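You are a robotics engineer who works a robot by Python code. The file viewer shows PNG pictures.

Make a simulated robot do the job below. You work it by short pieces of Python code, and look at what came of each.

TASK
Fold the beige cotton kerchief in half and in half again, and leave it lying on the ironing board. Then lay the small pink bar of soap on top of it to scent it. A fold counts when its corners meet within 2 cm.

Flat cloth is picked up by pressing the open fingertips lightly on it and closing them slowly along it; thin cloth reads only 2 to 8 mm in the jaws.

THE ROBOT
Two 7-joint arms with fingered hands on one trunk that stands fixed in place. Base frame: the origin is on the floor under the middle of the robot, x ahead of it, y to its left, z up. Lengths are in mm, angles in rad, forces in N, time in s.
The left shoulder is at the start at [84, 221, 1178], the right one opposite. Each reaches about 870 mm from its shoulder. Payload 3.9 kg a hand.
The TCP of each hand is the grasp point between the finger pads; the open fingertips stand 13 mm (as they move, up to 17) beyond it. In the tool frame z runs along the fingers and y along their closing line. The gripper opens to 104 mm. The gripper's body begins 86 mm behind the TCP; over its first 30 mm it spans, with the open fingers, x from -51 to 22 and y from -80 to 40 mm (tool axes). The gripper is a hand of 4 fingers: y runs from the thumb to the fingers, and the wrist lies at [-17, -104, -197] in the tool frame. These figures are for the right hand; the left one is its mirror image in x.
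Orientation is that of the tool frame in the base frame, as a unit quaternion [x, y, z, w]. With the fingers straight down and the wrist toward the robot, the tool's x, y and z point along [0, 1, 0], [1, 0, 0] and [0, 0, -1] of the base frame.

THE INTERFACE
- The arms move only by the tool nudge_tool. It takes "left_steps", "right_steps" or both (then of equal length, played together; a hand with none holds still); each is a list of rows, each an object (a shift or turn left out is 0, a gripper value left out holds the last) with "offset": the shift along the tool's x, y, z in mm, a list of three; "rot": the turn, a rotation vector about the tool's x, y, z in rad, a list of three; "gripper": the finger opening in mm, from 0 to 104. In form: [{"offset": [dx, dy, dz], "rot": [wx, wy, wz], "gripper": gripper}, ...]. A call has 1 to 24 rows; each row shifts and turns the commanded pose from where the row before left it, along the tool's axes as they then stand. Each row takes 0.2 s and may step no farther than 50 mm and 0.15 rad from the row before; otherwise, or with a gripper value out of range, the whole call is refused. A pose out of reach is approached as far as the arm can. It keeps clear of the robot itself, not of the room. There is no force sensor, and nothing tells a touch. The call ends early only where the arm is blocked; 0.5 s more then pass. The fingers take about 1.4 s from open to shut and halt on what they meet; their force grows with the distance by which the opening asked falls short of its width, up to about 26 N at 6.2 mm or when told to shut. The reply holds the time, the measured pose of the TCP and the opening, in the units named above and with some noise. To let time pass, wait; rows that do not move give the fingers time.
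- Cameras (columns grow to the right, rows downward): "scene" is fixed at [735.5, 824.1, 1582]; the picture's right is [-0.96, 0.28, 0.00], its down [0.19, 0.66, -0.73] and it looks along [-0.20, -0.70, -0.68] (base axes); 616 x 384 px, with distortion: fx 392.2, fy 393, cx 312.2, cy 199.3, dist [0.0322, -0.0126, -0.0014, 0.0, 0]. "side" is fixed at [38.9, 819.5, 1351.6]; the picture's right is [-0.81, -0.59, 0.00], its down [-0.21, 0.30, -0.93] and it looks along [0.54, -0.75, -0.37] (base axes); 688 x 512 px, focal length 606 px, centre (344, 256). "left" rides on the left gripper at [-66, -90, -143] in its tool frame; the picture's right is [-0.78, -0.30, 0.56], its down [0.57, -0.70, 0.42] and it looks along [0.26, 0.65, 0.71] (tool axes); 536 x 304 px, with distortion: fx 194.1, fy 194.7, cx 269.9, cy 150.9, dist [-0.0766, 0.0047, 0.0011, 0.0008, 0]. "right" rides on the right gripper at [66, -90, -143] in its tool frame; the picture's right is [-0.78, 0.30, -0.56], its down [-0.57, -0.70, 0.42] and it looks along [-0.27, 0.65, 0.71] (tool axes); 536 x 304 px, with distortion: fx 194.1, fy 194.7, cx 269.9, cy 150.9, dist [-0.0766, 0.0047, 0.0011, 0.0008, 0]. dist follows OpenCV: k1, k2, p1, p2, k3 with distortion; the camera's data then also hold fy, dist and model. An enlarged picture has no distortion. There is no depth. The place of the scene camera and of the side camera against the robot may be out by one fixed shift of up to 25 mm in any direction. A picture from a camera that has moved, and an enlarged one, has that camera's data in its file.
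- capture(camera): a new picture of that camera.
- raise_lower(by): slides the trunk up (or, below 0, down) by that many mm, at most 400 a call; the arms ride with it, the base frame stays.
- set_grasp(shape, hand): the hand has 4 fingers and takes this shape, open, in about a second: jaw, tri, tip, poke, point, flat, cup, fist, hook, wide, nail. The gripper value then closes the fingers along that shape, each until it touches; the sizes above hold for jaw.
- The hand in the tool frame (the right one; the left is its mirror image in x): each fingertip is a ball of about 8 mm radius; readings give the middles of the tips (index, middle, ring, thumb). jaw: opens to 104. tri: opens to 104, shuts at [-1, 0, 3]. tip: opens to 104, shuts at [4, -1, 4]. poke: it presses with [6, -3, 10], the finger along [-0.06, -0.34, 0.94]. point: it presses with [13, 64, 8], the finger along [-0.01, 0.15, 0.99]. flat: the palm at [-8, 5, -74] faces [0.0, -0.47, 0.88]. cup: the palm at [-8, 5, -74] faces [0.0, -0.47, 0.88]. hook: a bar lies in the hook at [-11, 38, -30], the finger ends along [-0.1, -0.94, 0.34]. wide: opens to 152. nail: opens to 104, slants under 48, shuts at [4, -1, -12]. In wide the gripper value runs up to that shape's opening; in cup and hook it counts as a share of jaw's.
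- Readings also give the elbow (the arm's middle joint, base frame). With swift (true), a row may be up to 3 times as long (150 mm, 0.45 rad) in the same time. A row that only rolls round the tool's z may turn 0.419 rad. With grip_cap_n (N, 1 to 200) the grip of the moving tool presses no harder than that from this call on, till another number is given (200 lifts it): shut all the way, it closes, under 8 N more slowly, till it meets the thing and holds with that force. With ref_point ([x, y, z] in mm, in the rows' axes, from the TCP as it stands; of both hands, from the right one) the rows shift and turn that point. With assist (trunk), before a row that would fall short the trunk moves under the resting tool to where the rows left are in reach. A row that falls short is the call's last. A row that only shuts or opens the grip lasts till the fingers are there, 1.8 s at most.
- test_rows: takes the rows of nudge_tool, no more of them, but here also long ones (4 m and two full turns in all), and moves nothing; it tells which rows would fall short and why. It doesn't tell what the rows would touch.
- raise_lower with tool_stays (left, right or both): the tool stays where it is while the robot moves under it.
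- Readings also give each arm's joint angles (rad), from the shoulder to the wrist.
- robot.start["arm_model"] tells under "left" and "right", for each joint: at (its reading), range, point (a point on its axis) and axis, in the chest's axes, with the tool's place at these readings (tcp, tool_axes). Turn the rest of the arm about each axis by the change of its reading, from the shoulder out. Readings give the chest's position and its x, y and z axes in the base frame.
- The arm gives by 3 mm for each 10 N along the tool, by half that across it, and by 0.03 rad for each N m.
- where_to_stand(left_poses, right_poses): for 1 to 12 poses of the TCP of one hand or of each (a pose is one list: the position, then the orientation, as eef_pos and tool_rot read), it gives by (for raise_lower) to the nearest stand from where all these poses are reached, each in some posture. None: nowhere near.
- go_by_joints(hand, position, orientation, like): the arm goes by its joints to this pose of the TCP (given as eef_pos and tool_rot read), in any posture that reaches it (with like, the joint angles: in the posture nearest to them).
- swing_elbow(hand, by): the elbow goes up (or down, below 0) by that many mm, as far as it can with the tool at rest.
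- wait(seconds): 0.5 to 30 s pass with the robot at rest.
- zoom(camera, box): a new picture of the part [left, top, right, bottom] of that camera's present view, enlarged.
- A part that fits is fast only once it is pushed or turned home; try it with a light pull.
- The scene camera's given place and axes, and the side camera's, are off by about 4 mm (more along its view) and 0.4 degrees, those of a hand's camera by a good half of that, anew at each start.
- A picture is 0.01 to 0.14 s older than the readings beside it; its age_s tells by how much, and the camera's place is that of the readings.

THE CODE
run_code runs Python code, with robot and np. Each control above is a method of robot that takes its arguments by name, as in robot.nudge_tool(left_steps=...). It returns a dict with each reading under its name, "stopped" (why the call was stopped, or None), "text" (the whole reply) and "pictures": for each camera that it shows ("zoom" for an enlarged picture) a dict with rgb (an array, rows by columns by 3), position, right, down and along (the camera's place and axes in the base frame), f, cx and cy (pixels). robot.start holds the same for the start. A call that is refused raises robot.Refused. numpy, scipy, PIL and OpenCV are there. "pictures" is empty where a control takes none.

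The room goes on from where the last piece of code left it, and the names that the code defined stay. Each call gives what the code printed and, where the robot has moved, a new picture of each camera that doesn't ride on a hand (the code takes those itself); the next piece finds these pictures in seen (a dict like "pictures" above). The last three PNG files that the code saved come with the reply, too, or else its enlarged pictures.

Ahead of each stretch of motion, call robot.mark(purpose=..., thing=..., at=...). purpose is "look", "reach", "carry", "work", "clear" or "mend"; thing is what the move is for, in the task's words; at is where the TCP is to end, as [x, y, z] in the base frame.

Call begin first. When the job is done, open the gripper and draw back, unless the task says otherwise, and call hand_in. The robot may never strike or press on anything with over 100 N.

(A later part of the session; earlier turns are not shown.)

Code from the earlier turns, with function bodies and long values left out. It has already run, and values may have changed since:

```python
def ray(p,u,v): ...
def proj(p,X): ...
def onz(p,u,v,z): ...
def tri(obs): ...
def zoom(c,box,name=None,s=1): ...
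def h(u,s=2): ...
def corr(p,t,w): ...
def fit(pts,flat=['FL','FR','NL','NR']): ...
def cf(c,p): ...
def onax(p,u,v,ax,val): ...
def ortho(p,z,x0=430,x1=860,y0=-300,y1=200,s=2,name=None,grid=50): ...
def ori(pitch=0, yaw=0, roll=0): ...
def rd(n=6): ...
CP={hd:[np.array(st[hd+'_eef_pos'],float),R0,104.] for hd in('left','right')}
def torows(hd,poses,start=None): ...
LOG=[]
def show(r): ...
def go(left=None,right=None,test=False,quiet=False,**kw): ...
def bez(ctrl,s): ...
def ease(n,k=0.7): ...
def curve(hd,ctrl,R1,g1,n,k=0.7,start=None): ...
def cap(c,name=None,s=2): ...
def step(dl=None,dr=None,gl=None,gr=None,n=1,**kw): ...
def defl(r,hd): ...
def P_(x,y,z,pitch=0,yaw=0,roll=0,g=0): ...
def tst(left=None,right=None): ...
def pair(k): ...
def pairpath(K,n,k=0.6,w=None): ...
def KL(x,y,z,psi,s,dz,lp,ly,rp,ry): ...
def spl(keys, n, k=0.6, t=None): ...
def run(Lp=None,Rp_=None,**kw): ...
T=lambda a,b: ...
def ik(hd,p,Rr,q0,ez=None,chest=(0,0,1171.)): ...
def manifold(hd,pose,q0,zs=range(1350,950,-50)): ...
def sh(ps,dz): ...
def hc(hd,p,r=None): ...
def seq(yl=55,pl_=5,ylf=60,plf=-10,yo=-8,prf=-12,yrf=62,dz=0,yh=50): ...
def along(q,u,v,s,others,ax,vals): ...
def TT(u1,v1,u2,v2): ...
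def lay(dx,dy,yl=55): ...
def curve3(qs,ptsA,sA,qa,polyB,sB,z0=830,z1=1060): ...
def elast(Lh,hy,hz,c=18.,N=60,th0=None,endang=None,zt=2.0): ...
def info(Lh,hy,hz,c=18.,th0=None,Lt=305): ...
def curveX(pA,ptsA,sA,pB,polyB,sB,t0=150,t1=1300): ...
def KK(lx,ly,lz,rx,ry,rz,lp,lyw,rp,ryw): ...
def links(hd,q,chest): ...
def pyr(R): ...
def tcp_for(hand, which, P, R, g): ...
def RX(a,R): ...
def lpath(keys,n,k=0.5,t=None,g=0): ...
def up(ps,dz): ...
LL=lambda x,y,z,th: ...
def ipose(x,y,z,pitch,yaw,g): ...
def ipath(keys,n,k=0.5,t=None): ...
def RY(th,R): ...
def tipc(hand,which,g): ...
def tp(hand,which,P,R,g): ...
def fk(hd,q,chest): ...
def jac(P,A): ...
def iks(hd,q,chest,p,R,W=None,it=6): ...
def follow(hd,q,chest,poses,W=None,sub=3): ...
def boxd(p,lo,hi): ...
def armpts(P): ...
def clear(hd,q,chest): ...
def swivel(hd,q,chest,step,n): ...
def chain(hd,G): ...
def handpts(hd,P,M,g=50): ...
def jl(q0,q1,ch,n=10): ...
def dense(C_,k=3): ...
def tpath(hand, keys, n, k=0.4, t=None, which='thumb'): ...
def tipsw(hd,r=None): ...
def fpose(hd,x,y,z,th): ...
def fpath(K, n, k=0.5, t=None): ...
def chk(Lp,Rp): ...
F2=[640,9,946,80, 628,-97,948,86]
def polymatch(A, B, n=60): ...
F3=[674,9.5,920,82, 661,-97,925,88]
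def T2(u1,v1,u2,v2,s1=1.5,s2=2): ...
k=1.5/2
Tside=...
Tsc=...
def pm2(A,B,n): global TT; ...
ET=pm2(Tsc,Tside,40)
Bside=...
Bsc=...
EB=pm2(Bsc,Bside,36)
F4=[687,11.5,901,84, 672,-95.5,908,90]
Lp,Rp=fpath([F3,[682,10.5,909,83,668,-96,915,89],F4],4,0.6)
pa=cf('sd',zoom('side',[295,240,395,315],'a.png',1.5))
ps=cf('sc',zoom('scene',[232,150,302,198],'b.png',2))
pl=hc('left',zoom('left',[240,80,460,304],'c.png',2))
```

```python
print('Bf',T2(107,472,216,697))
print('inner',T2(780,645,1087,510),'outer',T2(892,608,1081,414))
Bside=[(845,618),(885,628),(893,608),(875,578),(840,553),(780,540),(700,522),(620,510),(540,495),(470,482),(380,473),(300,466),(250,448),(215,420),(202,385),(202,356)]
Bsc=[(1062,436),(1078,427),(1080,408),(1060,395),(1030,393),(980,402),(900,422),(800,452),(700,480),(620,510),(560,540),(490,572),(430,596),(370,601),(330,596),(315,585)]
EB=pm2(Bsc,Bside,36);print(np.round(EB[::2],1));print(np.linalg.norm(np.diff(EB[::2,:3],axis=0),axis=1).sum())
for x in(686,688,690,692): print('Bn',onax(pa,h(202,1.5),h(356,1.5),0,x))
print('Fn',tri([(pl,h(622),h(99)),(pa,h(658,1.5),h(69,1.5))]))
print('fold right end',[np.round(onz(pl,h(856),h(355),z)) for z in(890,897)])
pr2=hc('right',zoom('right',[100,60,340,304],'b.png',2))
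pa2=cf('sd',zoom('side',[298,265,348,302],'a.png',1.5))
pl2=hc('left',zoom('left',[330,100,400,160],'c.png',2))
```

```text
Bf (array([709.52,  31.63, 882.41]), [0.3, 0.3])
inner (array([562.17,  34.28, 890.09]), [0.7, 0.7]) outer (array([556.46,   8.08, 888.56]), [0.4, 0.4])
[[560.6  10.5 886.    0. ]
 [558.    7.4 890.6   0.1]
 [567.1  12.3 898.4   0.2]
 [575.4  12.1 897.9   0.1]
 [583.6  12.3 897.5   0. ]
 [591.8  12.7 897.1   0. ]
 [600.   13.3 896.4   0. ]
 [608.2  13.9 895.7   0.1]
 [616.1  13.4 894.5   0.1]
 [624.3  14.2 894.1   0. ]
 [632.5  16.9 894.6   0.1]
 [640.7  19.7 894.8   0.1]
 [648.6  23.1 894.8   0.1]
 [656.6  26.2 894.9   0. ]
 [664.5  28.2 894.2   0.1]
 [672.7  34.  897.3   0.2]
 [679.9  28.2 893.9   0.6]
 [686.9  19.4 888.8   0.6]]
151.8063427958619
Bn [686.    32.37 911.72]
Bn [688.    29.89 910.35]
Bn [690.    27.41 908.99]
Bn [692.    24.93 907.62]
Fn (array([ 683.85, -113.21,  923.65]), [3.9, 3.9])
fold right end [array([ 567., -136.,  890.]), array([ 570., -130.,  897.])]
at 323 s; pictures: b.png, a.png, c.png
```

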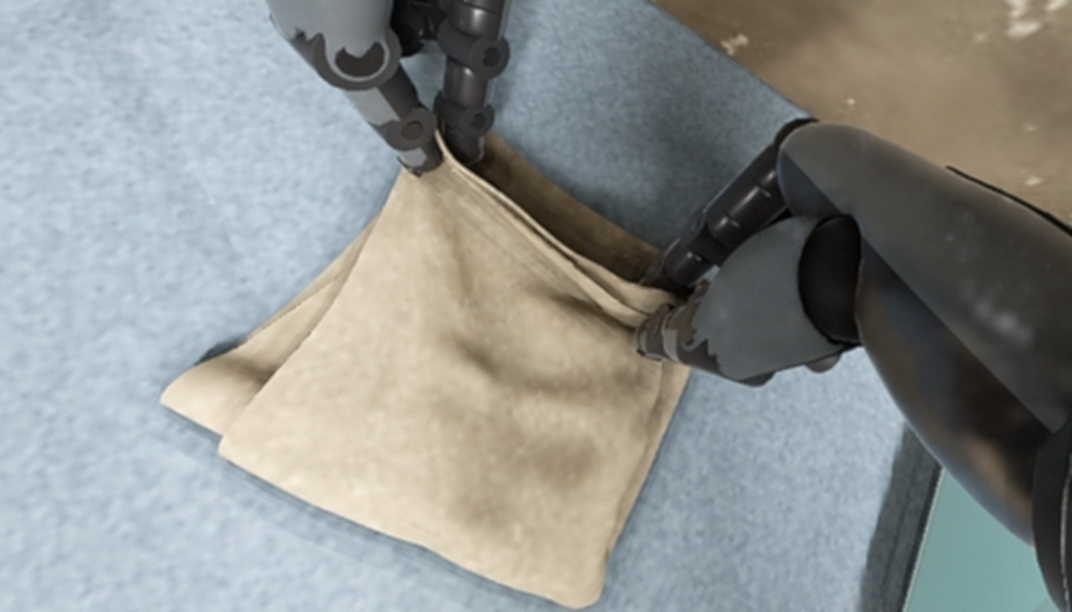

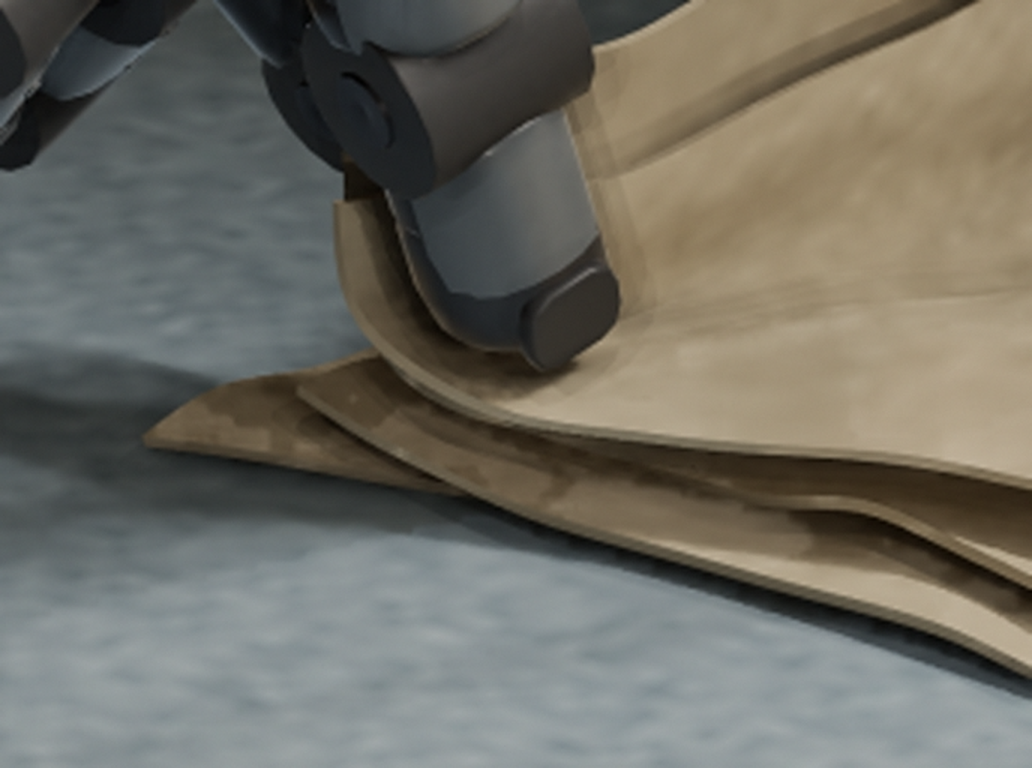

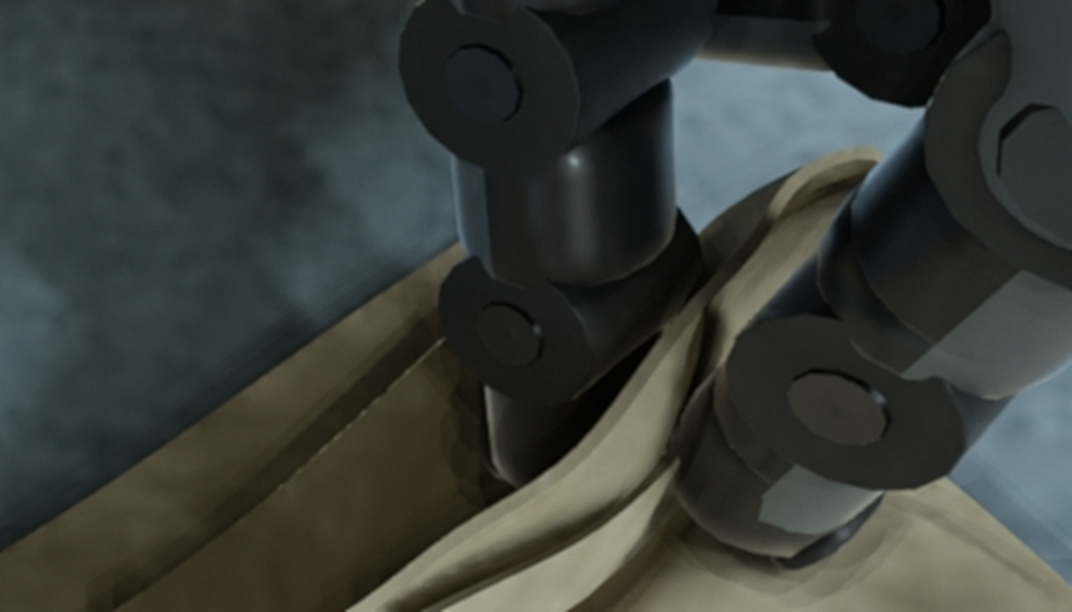

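```python
print('far edge L',[np.round(onz(pl,h(u),h(v),883)).tolist() for u,v in[(335,238),(400,199),(460,160),(520,127)]])
print('far edge R',[np.round(onz(pr2,h(u),h(v),883)).tolist() for u,v in[(492,135),(550,178),(600,210),(660,248)]])
print('fold end',tri([(pl,h(856),h(355)),(pr2,h(596),h(603))]))
print('right edge R',[np.round(onz(pr2,h(u),h(v),890)).tolist() for u,v in[(690,368),(660,440),(630,510),(610,555)]])
pa3=cf('sd',zoom('side',[335,225,425,295],'a.png',1.5))
pr3=hc('right',zoom('right',[215,150,305,290],'b.png',2))
ps3=cf('sc',zoom('scene',[205,120,305,200],'c.png',1.5))
```

```text
far edge L [[704.0, -4.0, 883.0], [703.0, -38.0, 883.0], [704.0, -71.0, 883.0], [702.0, -103.0, 883.0]]
far edge R [[705.0, 10.0, 883.0], [703.0, -23.0, 883.0], [703.0, -51.0, 883.0], [703.0, -85.0, 883.0]]
fold end (array([ 571.24, -129.36,  898.42]), [0.7, 0.7])
right edge R [[661.0, -124.0, 890.0], [629.0, -126.0, 890.0], [601.0, -128.0, 890.0], [584.0, -129.0, 890.0]]
at 323 s; pictures: a.png, b.png, c.png
```

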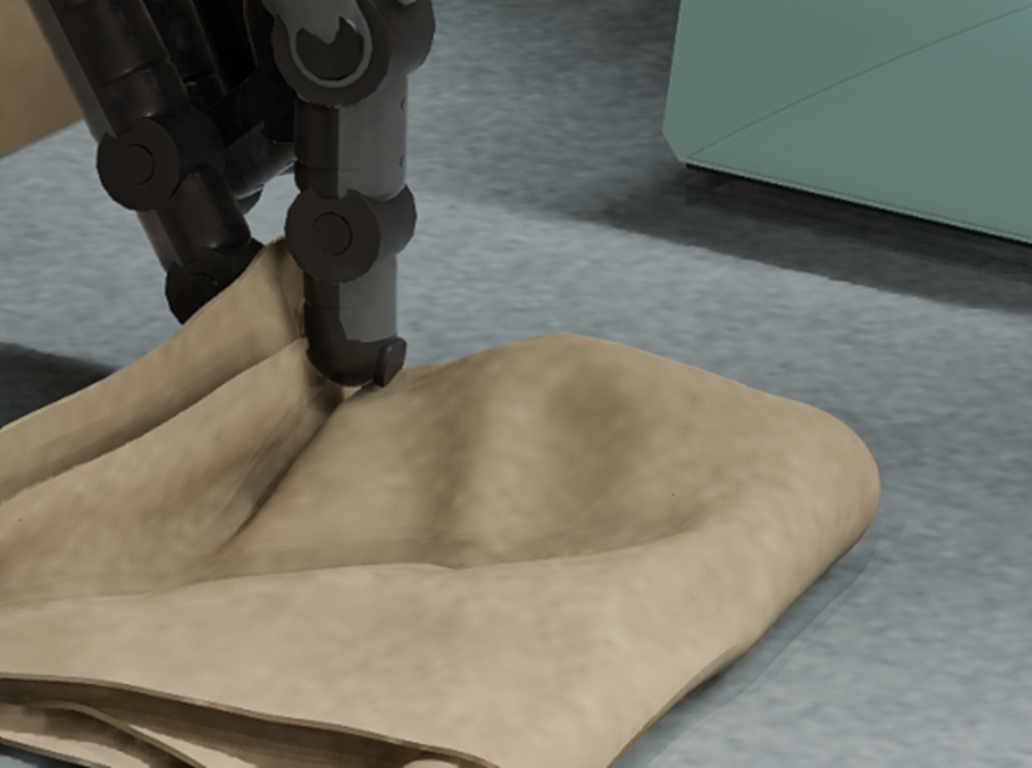

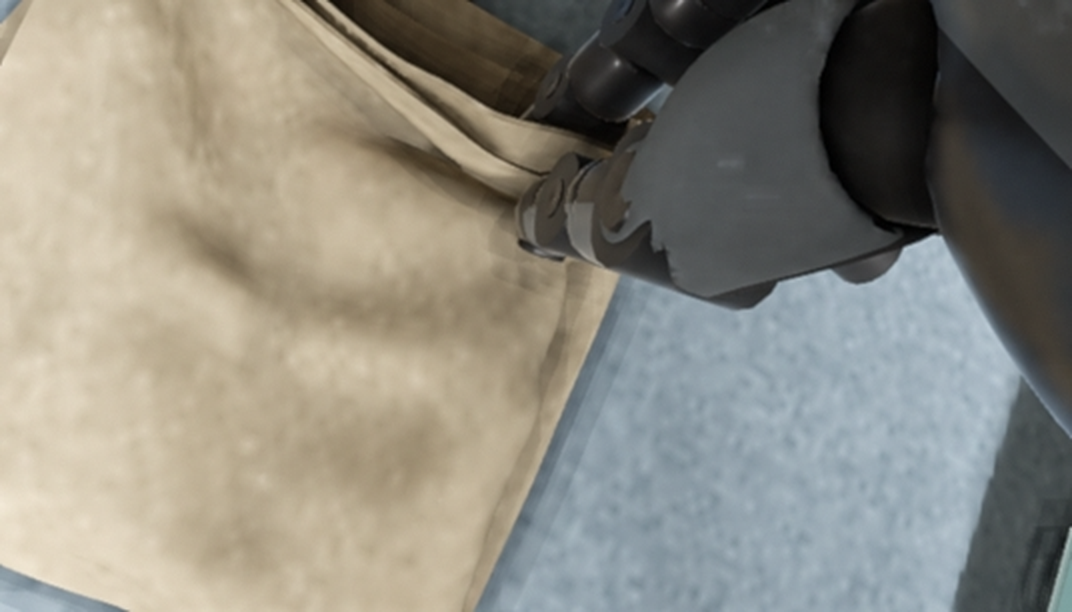

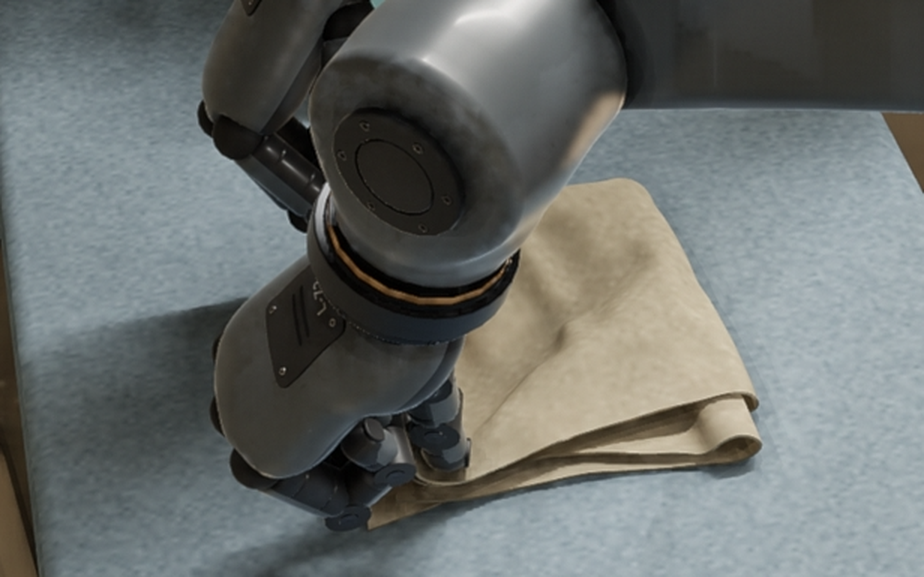

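```python
RL=CP['left'][1];RR=CP['right'][1]
IL=CP['left'][0]+RL.apply(tipc('left','index',0))+[2,0,0];IR=CP['right'][0]+RR.apply(tipc('right','index',0));print(IL,IR)
Lp=[tp('left','index',IL,RL,g) for g in(0,4,8,12)];Rp=[tp('right','index',IR,RR,g) for g in(0,4,8,12)]
robot.mark(purpose='clear',thing='beige cotton kerchief',at=[float(x) for x in Lp[-1][0]])
r=run(Lp,Rp)
print(tipsw('left'),tipsw('right'))
pa=cf('sd',zoom('side',[295,230,395,305],'a.png',1.5))
pr=hc('right',zoom('right',[140,70,320,230],'b.png',2))
pl=hc('left',zoom('left',[240,90,420,230],'c.png',2))
```

```text
[696.61   9.02 899.35] [679.4  -94.62 905.89]
left p [684.4  17.3 906.5] err [-1.83  0.03  1.14] rot err mrad [ 0.82  0.04 -1.94] gap 19.6 elbow [371.8, 276.7, 1203.4]
   tips [[-8.0, 16.4, 2.5], [11.5, -3.4, -45.7], [30.3, -7.6, -54.6], [-1.3, -15.3, 2.8]] tipz [901.34 943.74 946.6  909.8 ] j [1.35, 0.56, -1.47, 1.1, 1.64, -0.86, 0.77]
right p [ 667.5 -100.6  910.8] err [-1.27  0.74 -2.42] rot err mrad [-1.3  -4.26  0.57] gap 15.4 elbow [329.6, -314.7, 1119.5]
   tips [[7.5, 14.3, 4.3], [-10.7, -4.1, -45.8], [-30.2, -6.5, -53.9], [-0.1, -15.0, 3.0]] tipz [902.94 952.35 957.28 913.51] j [0.96, 0.58, -0.86, 1.28, 1.02, -1.31, 0.76]
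t 324.4 stopped None chest [0.3, -0.3, 1235.2]
[[698.3    6.37 901.34]
 [699.09  42.39 943.74]
 [699.31  63.42 946.6 ]
 [669.15  17.72 909.8 ]] [[ 679.18  -91.6   902.94]
 [ 680.69 -118.72  952.35]
 [ 681.49 -139.37  957.28]
 [ 652.46 -101.2   913.51]]
at 325 s; pictures: scene, side, a.png, b.png, c.png
```

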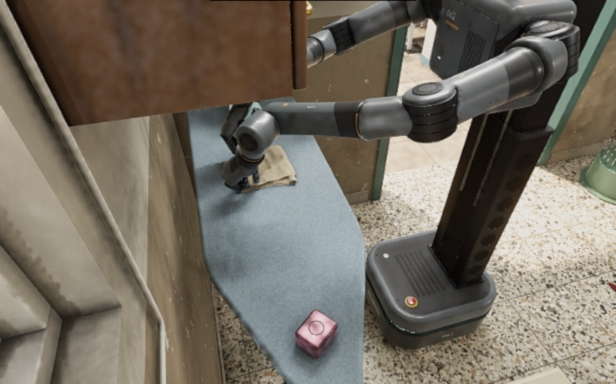

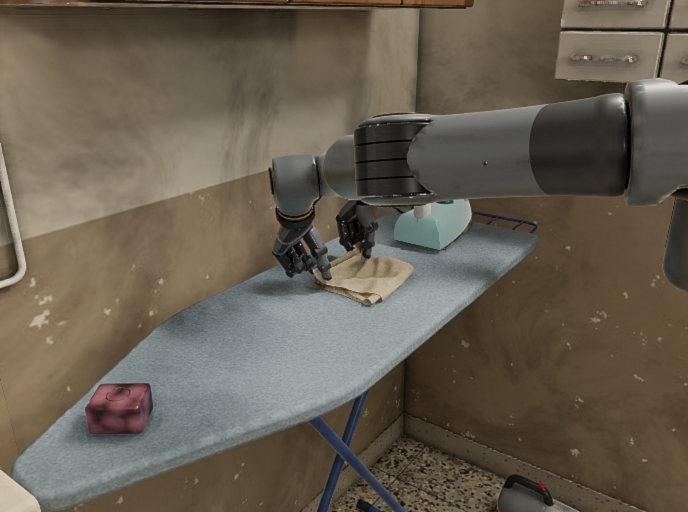

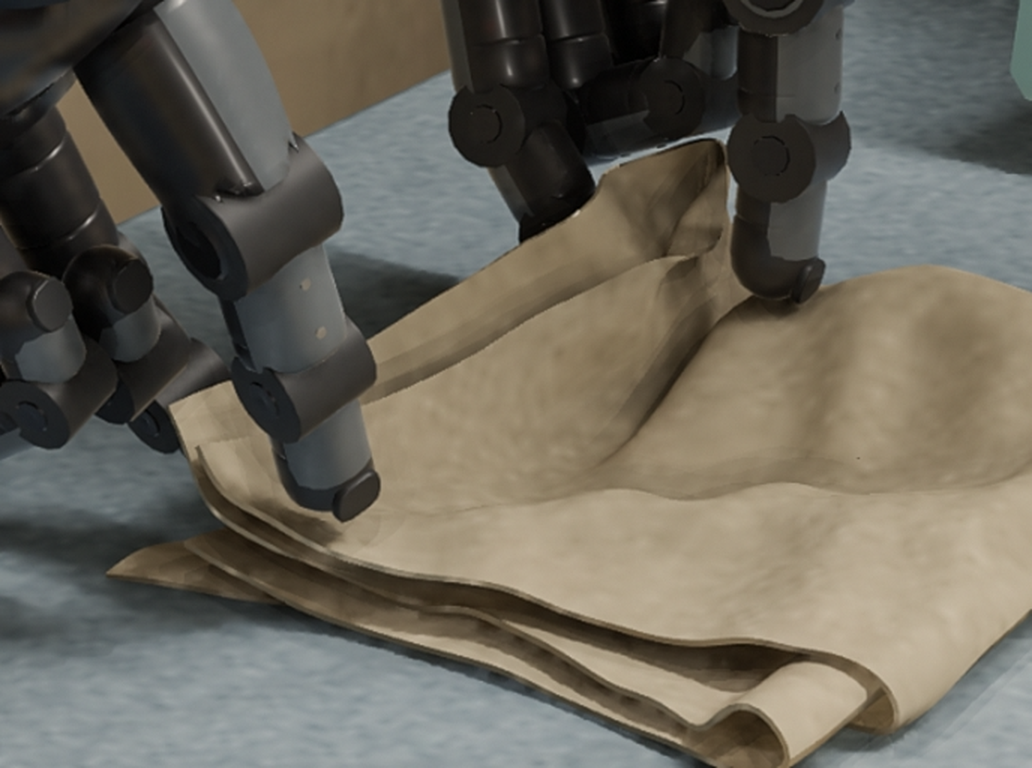

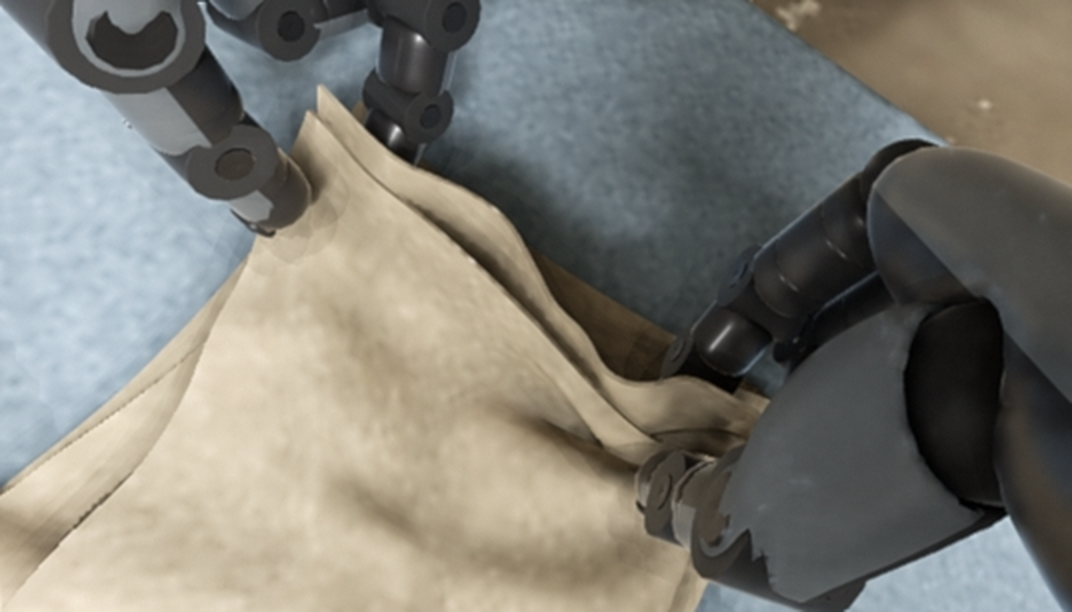

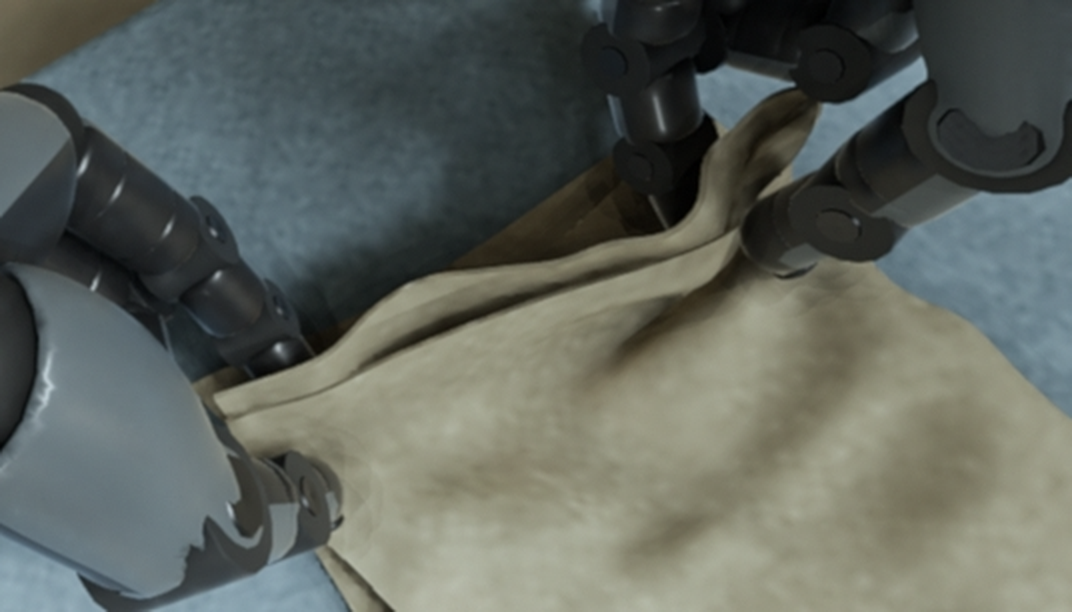

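```python
Lp=[tp('left','index',IL+[d,0,0],RY(-d*0.1,RL),12) for d in(6,14,21,25)];Rp=[tp('right','index',IR+[d,0,d*0.06],RY(-d*0.1,RR),12) for d in(7,17,26,31)]
chk(Lp,Rp)
robot.mark(purpose='clear',thing='beige cotton kerchief',at=[float(x) for x in Lp[-1][0]])
r=run(Lp,Rp)
print(tipsw('left'),tipsw('right'))
pa=cf('sd',zoom('side',[285,230,385,305],'a.png',1.5))
pr=hc('right',zoom('right',[140,70,320,230],'b.png',2))
pl=hc('left',zoom('left',[240,90,420,230],'c.png',2))
```

```text
left {'cup': 657, 'cab': 203, 'brd': 176, 'cam': 201} lim 0.88 E [374.0, 256.0, 1199.0] [ 1.35  0.47 -1.44  0.93  1.65 -0.85  0.68]
right {'cup': 220, 'cab': 212, 'brd': 195, 'cam': 207} lim 0.71 E [343.0, -299.0, 1130.0] [ 1.02  0.52 -0.87  1.14  1.01 -1.24  0.7 ]
left p [708.5  16.9 906. ] err [-2.47 -0.37  1.1 ] rot err mrad [-1.46  8.38 -4.25] gap 13.7 elbow [373.5, 257.4, 1199.4]
   tips [[-8.7, 13.1, 3.9], [11.5, -3.4, -45.7], [30.3, -7.6, -54.6], [-1.3, -15.3, 2.8]] tipz [901.39 943.67 946.49 908.75] j [1.35, 0.47, -1.43, 0.93, 1.66, -0.86, 0.67]
right p [ 698.4 -101.4  915.1] err [-0.99 -0.06  0.6 ] rot err mrad [2.41 3.92 0.25] gap 14.3 elbow [340.2, -300.4, 1128.5]
   tips [[7.7, 8.5, 2.1], [-11.1, -2.3, -58.4], [-30.0, -5.2, -63.3], [0.9, -7.1, 1.0]] tipz [911.76 968.22 970.39 916.61] j [1.02, 0.52, -0.87, 1.14, 1.01, -1.24, 0.69]
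t 326.6 stopped None chest [0.5, -0.3, 1235.2]
[[718.93   5.39 901.39]
 [721.93  42.05 943.67]
 [722.09  63.08 946.49]
 [693.14  17.36 908.75]] [[ 705.67  -92.92  911.76]
 [ 715.5  -122.01  968.22]
 [ 714.54 -141.6   970.39]
 [ 691.36 -100.82  916.61]]
at 327 s; pictures: scene, side, a.png, b.png, c.png
```

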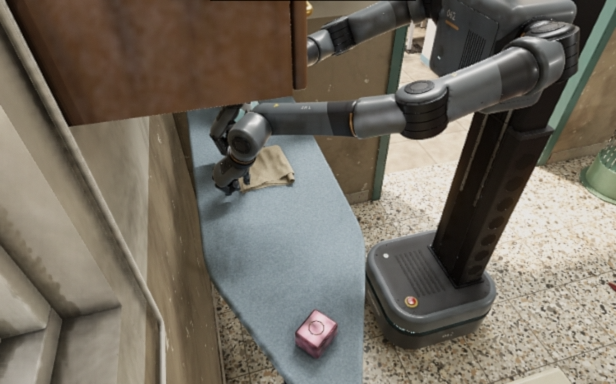

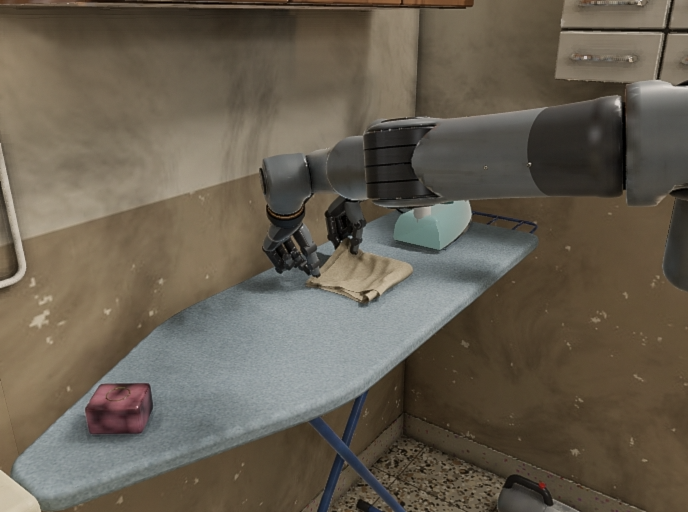

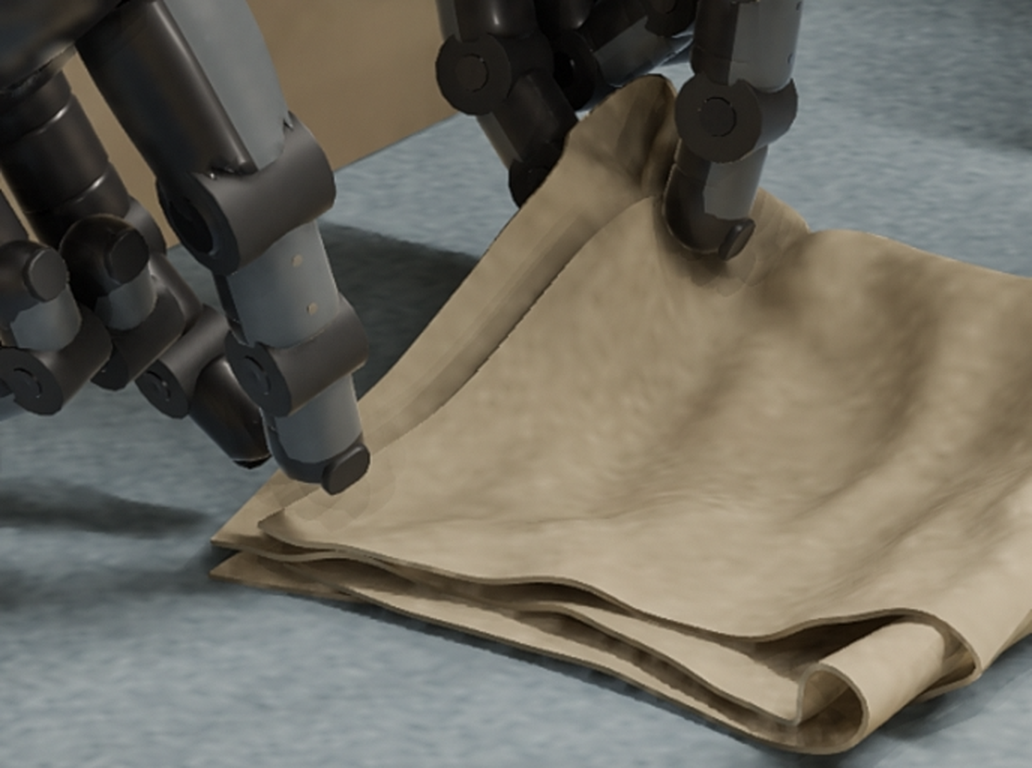

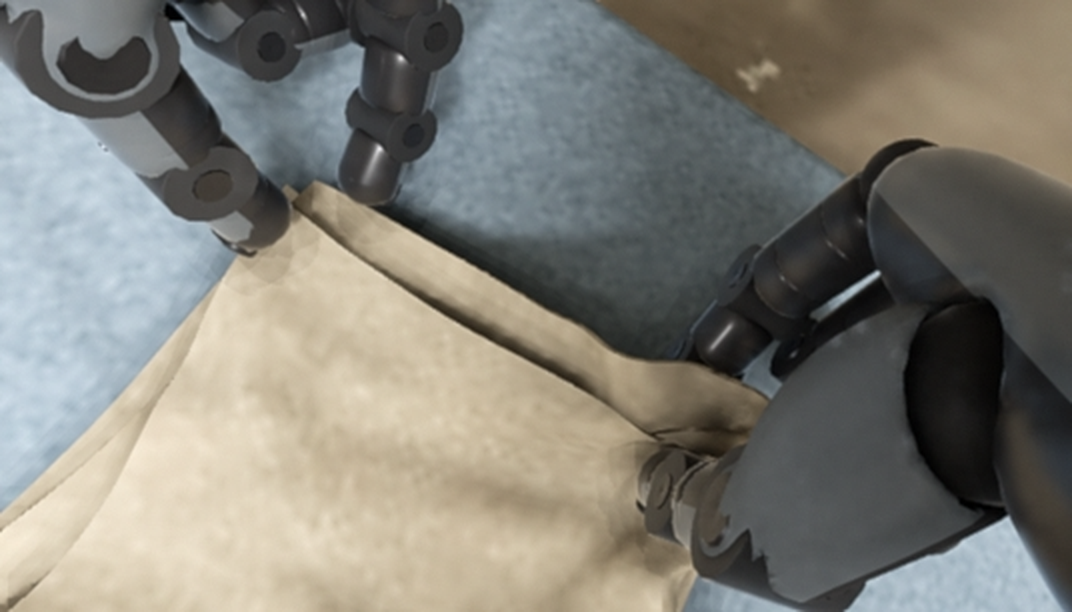

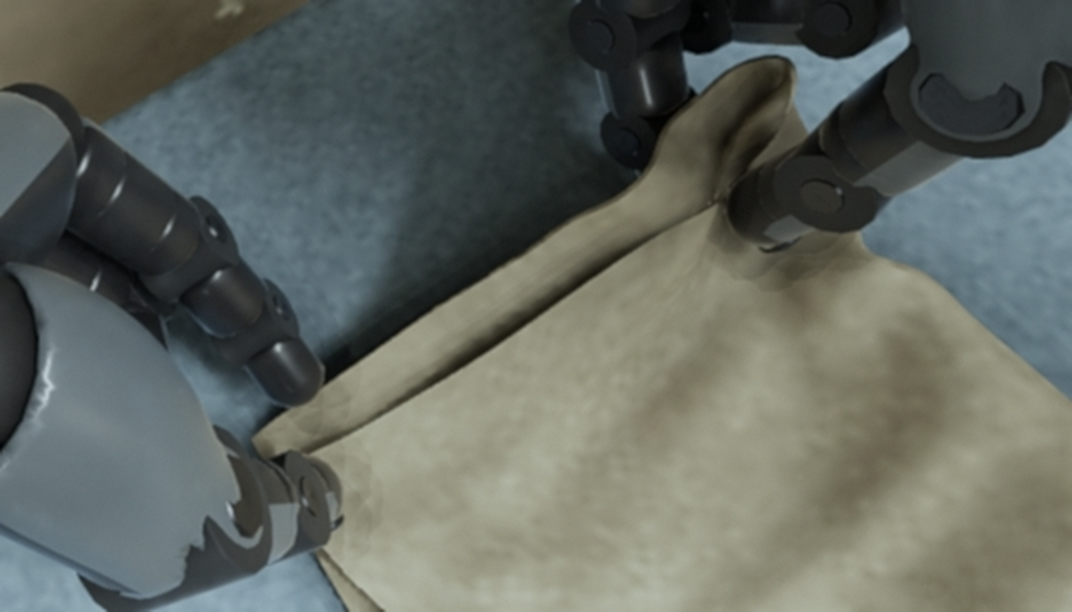

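```python
print(LOG[-1]['text'])
pa2=cf('sd',zoom('side',[322,228,366,262],'a.png',1.5))
pr2=hc('right',zoom('right',[240,145,300,205],'b.png',2))
pl2=hc('left',zoom('left',[335,90,405,160],'c.png',2))
```

```text
time_s: 326.6
left_eef_pos: [708.5, 16.9, 906.0]
left_tool_rot: [0.725, 0.646, -0.238, -0.004]
left_finger_gap: 13.7
left_shape: tip
left_fingertips: [[-8.7, 13.1, 3.9], [11.5, -3.4, -45.7], [30.3, -7.6, -54.6], [-1.3, -15.3, 2.8]]
left_joint angles: [1.346, 0.471, -1.431, 0.929, 1.655, -0.864, 0.667]
left_elbow: [373.5, 257.4, 1199.4]
right_eef_pos: [698.4, -101.4, 915.1]
right_tool_rot: [0.681, 0.708, -0.056, -0.178]
right_finger_gap: 14.3
right_shape: tip
right_fingertips: [[7.7, 8.5, 2.1], [-11.1, -2.3, -58.4], [-30.0, -5.2, -63.3], [0.9, -7.1, 1.0]]
right_joint angles: [1.021, 0.52, -0.869, 1.136, 1.014, -1.241, 0.693]
right_elbow: [340.2, -300.4, 1128.5]
left joints allow a turn about the tool's z of: [0.524, -0.698]
right joints allow a turn about the tool's z of: [0.873, -0.873]
trunk travel left (down, up): [-688.0, 252.0]
chest position: [0.5, -0.3, 1235.2]
chest axes: [[1.0, 0.0, -0.0003], [0.0, 1.0, 0.0001], [0.0003, -0.0001, 1.0]]
at 327 s; pictures: a.png, b.png, c.png
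```

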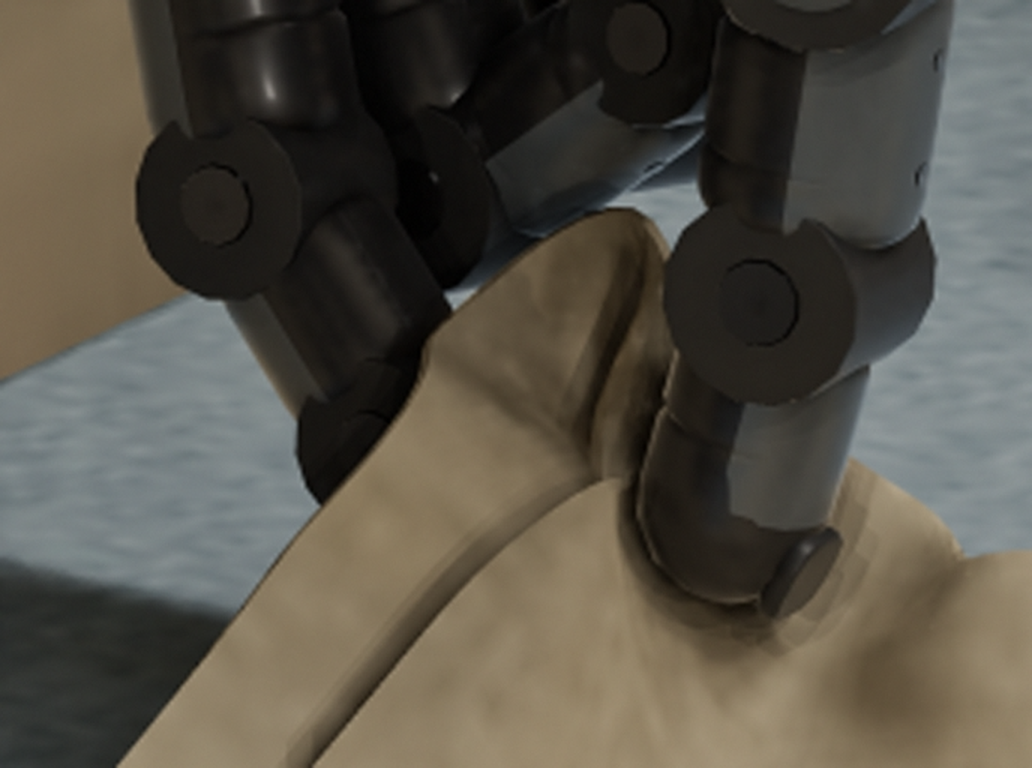

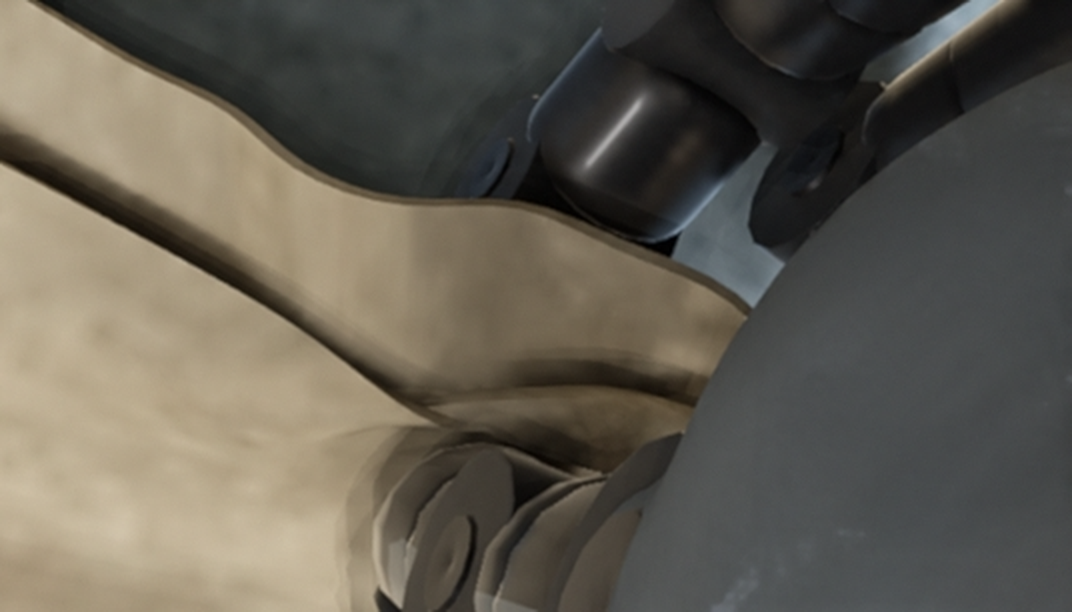

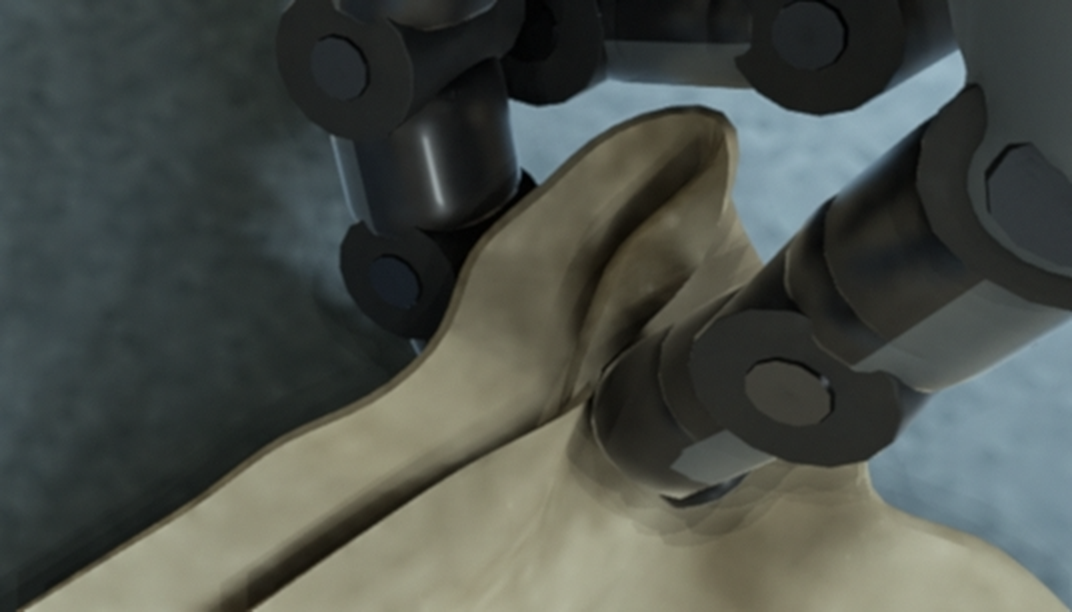

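```python
pa=cf('sd',zoom('side',[295,235,425,320],'a.png',1.5))
ps=cf('sc',zoom('scene',[205,125,305,200],'b.png',2))
pl=hc('left',cap('left','c.png',2))
```

```text
at 327 s; pictures: a.png, b.png, c.png
```

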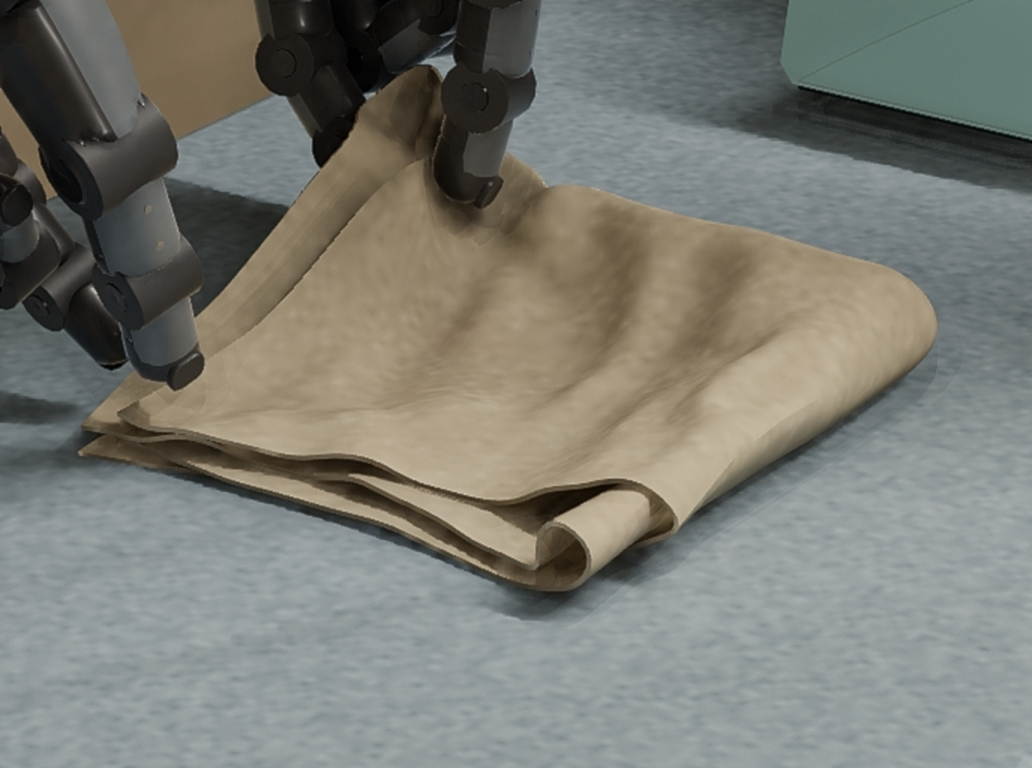

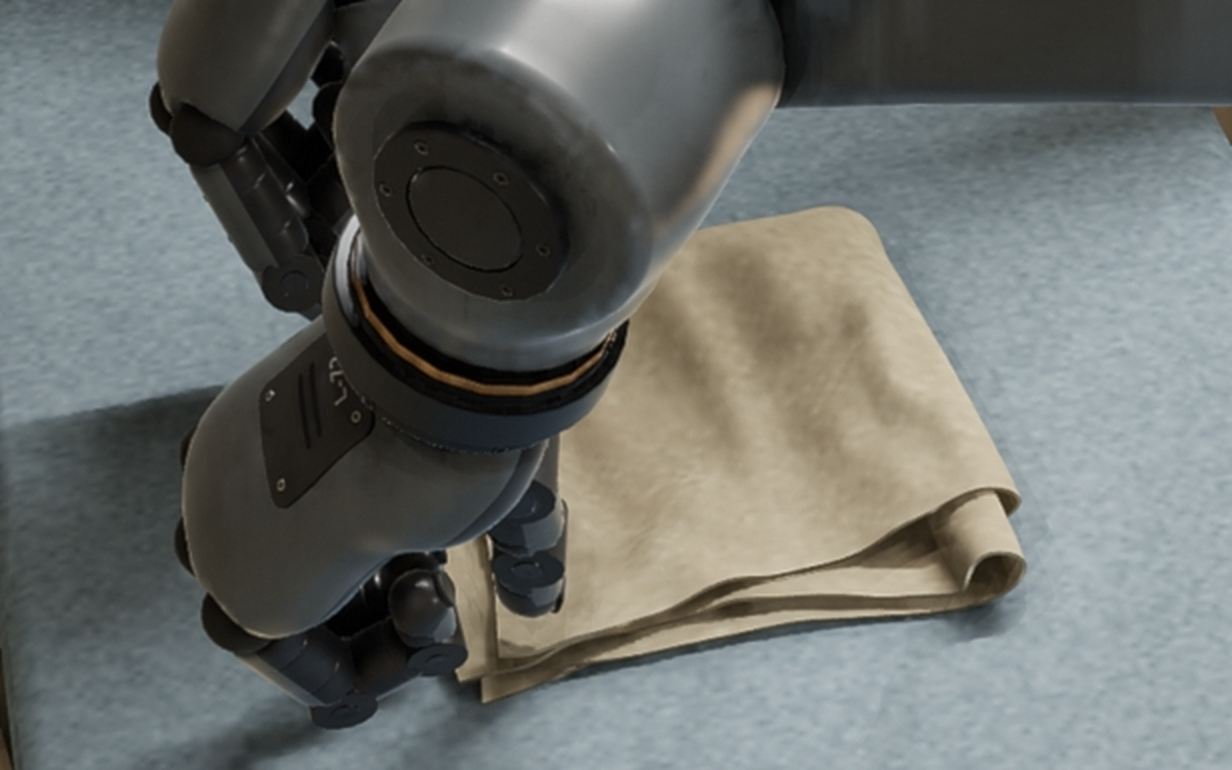

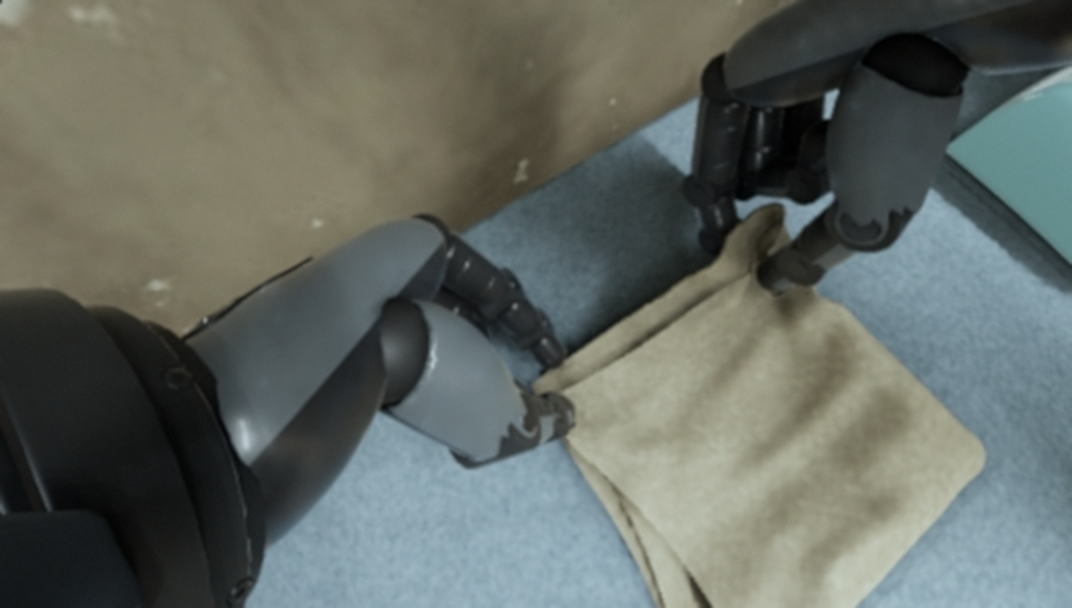

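```python
print('Bf',T2(79,455,482,702),'Tn',T2(82,426,457,681),'Bn',T2(118,412,497,672))
print('inner',T2(590,560,1025,570),'outer',T2(678,525,1020,497))
print('Fn',tri([(pl2,h(715),h(108)),(pa2,h(630,1.5),h(210,1.5))]))
print('B hem at thumb',tri([(pl2,h(585),h(402)),(pr2,h(435),h(420))]))
print('fold right end',tri([(pl,h(985),h(455)),(pa,h(937,1.5),h(325,1.5))]))
print('T hem',curveX(pl2,[(30,605),(200,500),(330,420),(400,380),(450,310),(480,250),(560,170),(640,120)],2,pa2,[(120,766),(230,625),(320,510),(390,425),(425,370),(432,340),(480,295),(540,245),(600,212)],1.5,100,400).round(1))
pa4=cf('sd',zoom('side',[298,268,343,302],'a.png',1.5))
ps4=cf('sc',zoom('scene',[234,178,258,198],'b.png',1.5))
pr4=hc('right',zoom('right',[160,100,220,150],'c.png',2))
```

```text
Bf (array([709.87,  31.24, 881.79]), [0.0, 0.0]) Tn (array([714.83,  24.35, 884.99]), [0.5, 0.5]) Bn (array([704.04,  26.16, 889.97]), [2.8, 2.8])
inner (array([566.06,  33.25, 894.72]), [0.9, 0.9]) outer (array([560.42,   5.74, 895.07]), [0.2, 0.2])
Fn (array([ 711.63, -111.97,  936.26]), [0.4, 0.4])
B hem at thumb (array([697.08, -90.52, 918.69]), [0.1, 0.1])
fold right end (array([ 573.52, -132.8 ,  892.79]), [1.1, 1.1])
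T hem [[ 712.5  -31.5  909.9   52. ]
 [ 710.9  -52.1  915.9    1.2]
 [ 708.5  -64.8  925.3    0.8]
 [ 707.   -70.7  930.3    1. ]
 [ 710.1  -79.3  931.1    0.4]
 [ 713.6  -85.7  931.8    0.1]
 [ 716.1  -97.7  932.5    0.7]
 [ 715.4 -106.2  934.8    0.7]]
at 327 s; pictures: a.png, b.png, c.png
```

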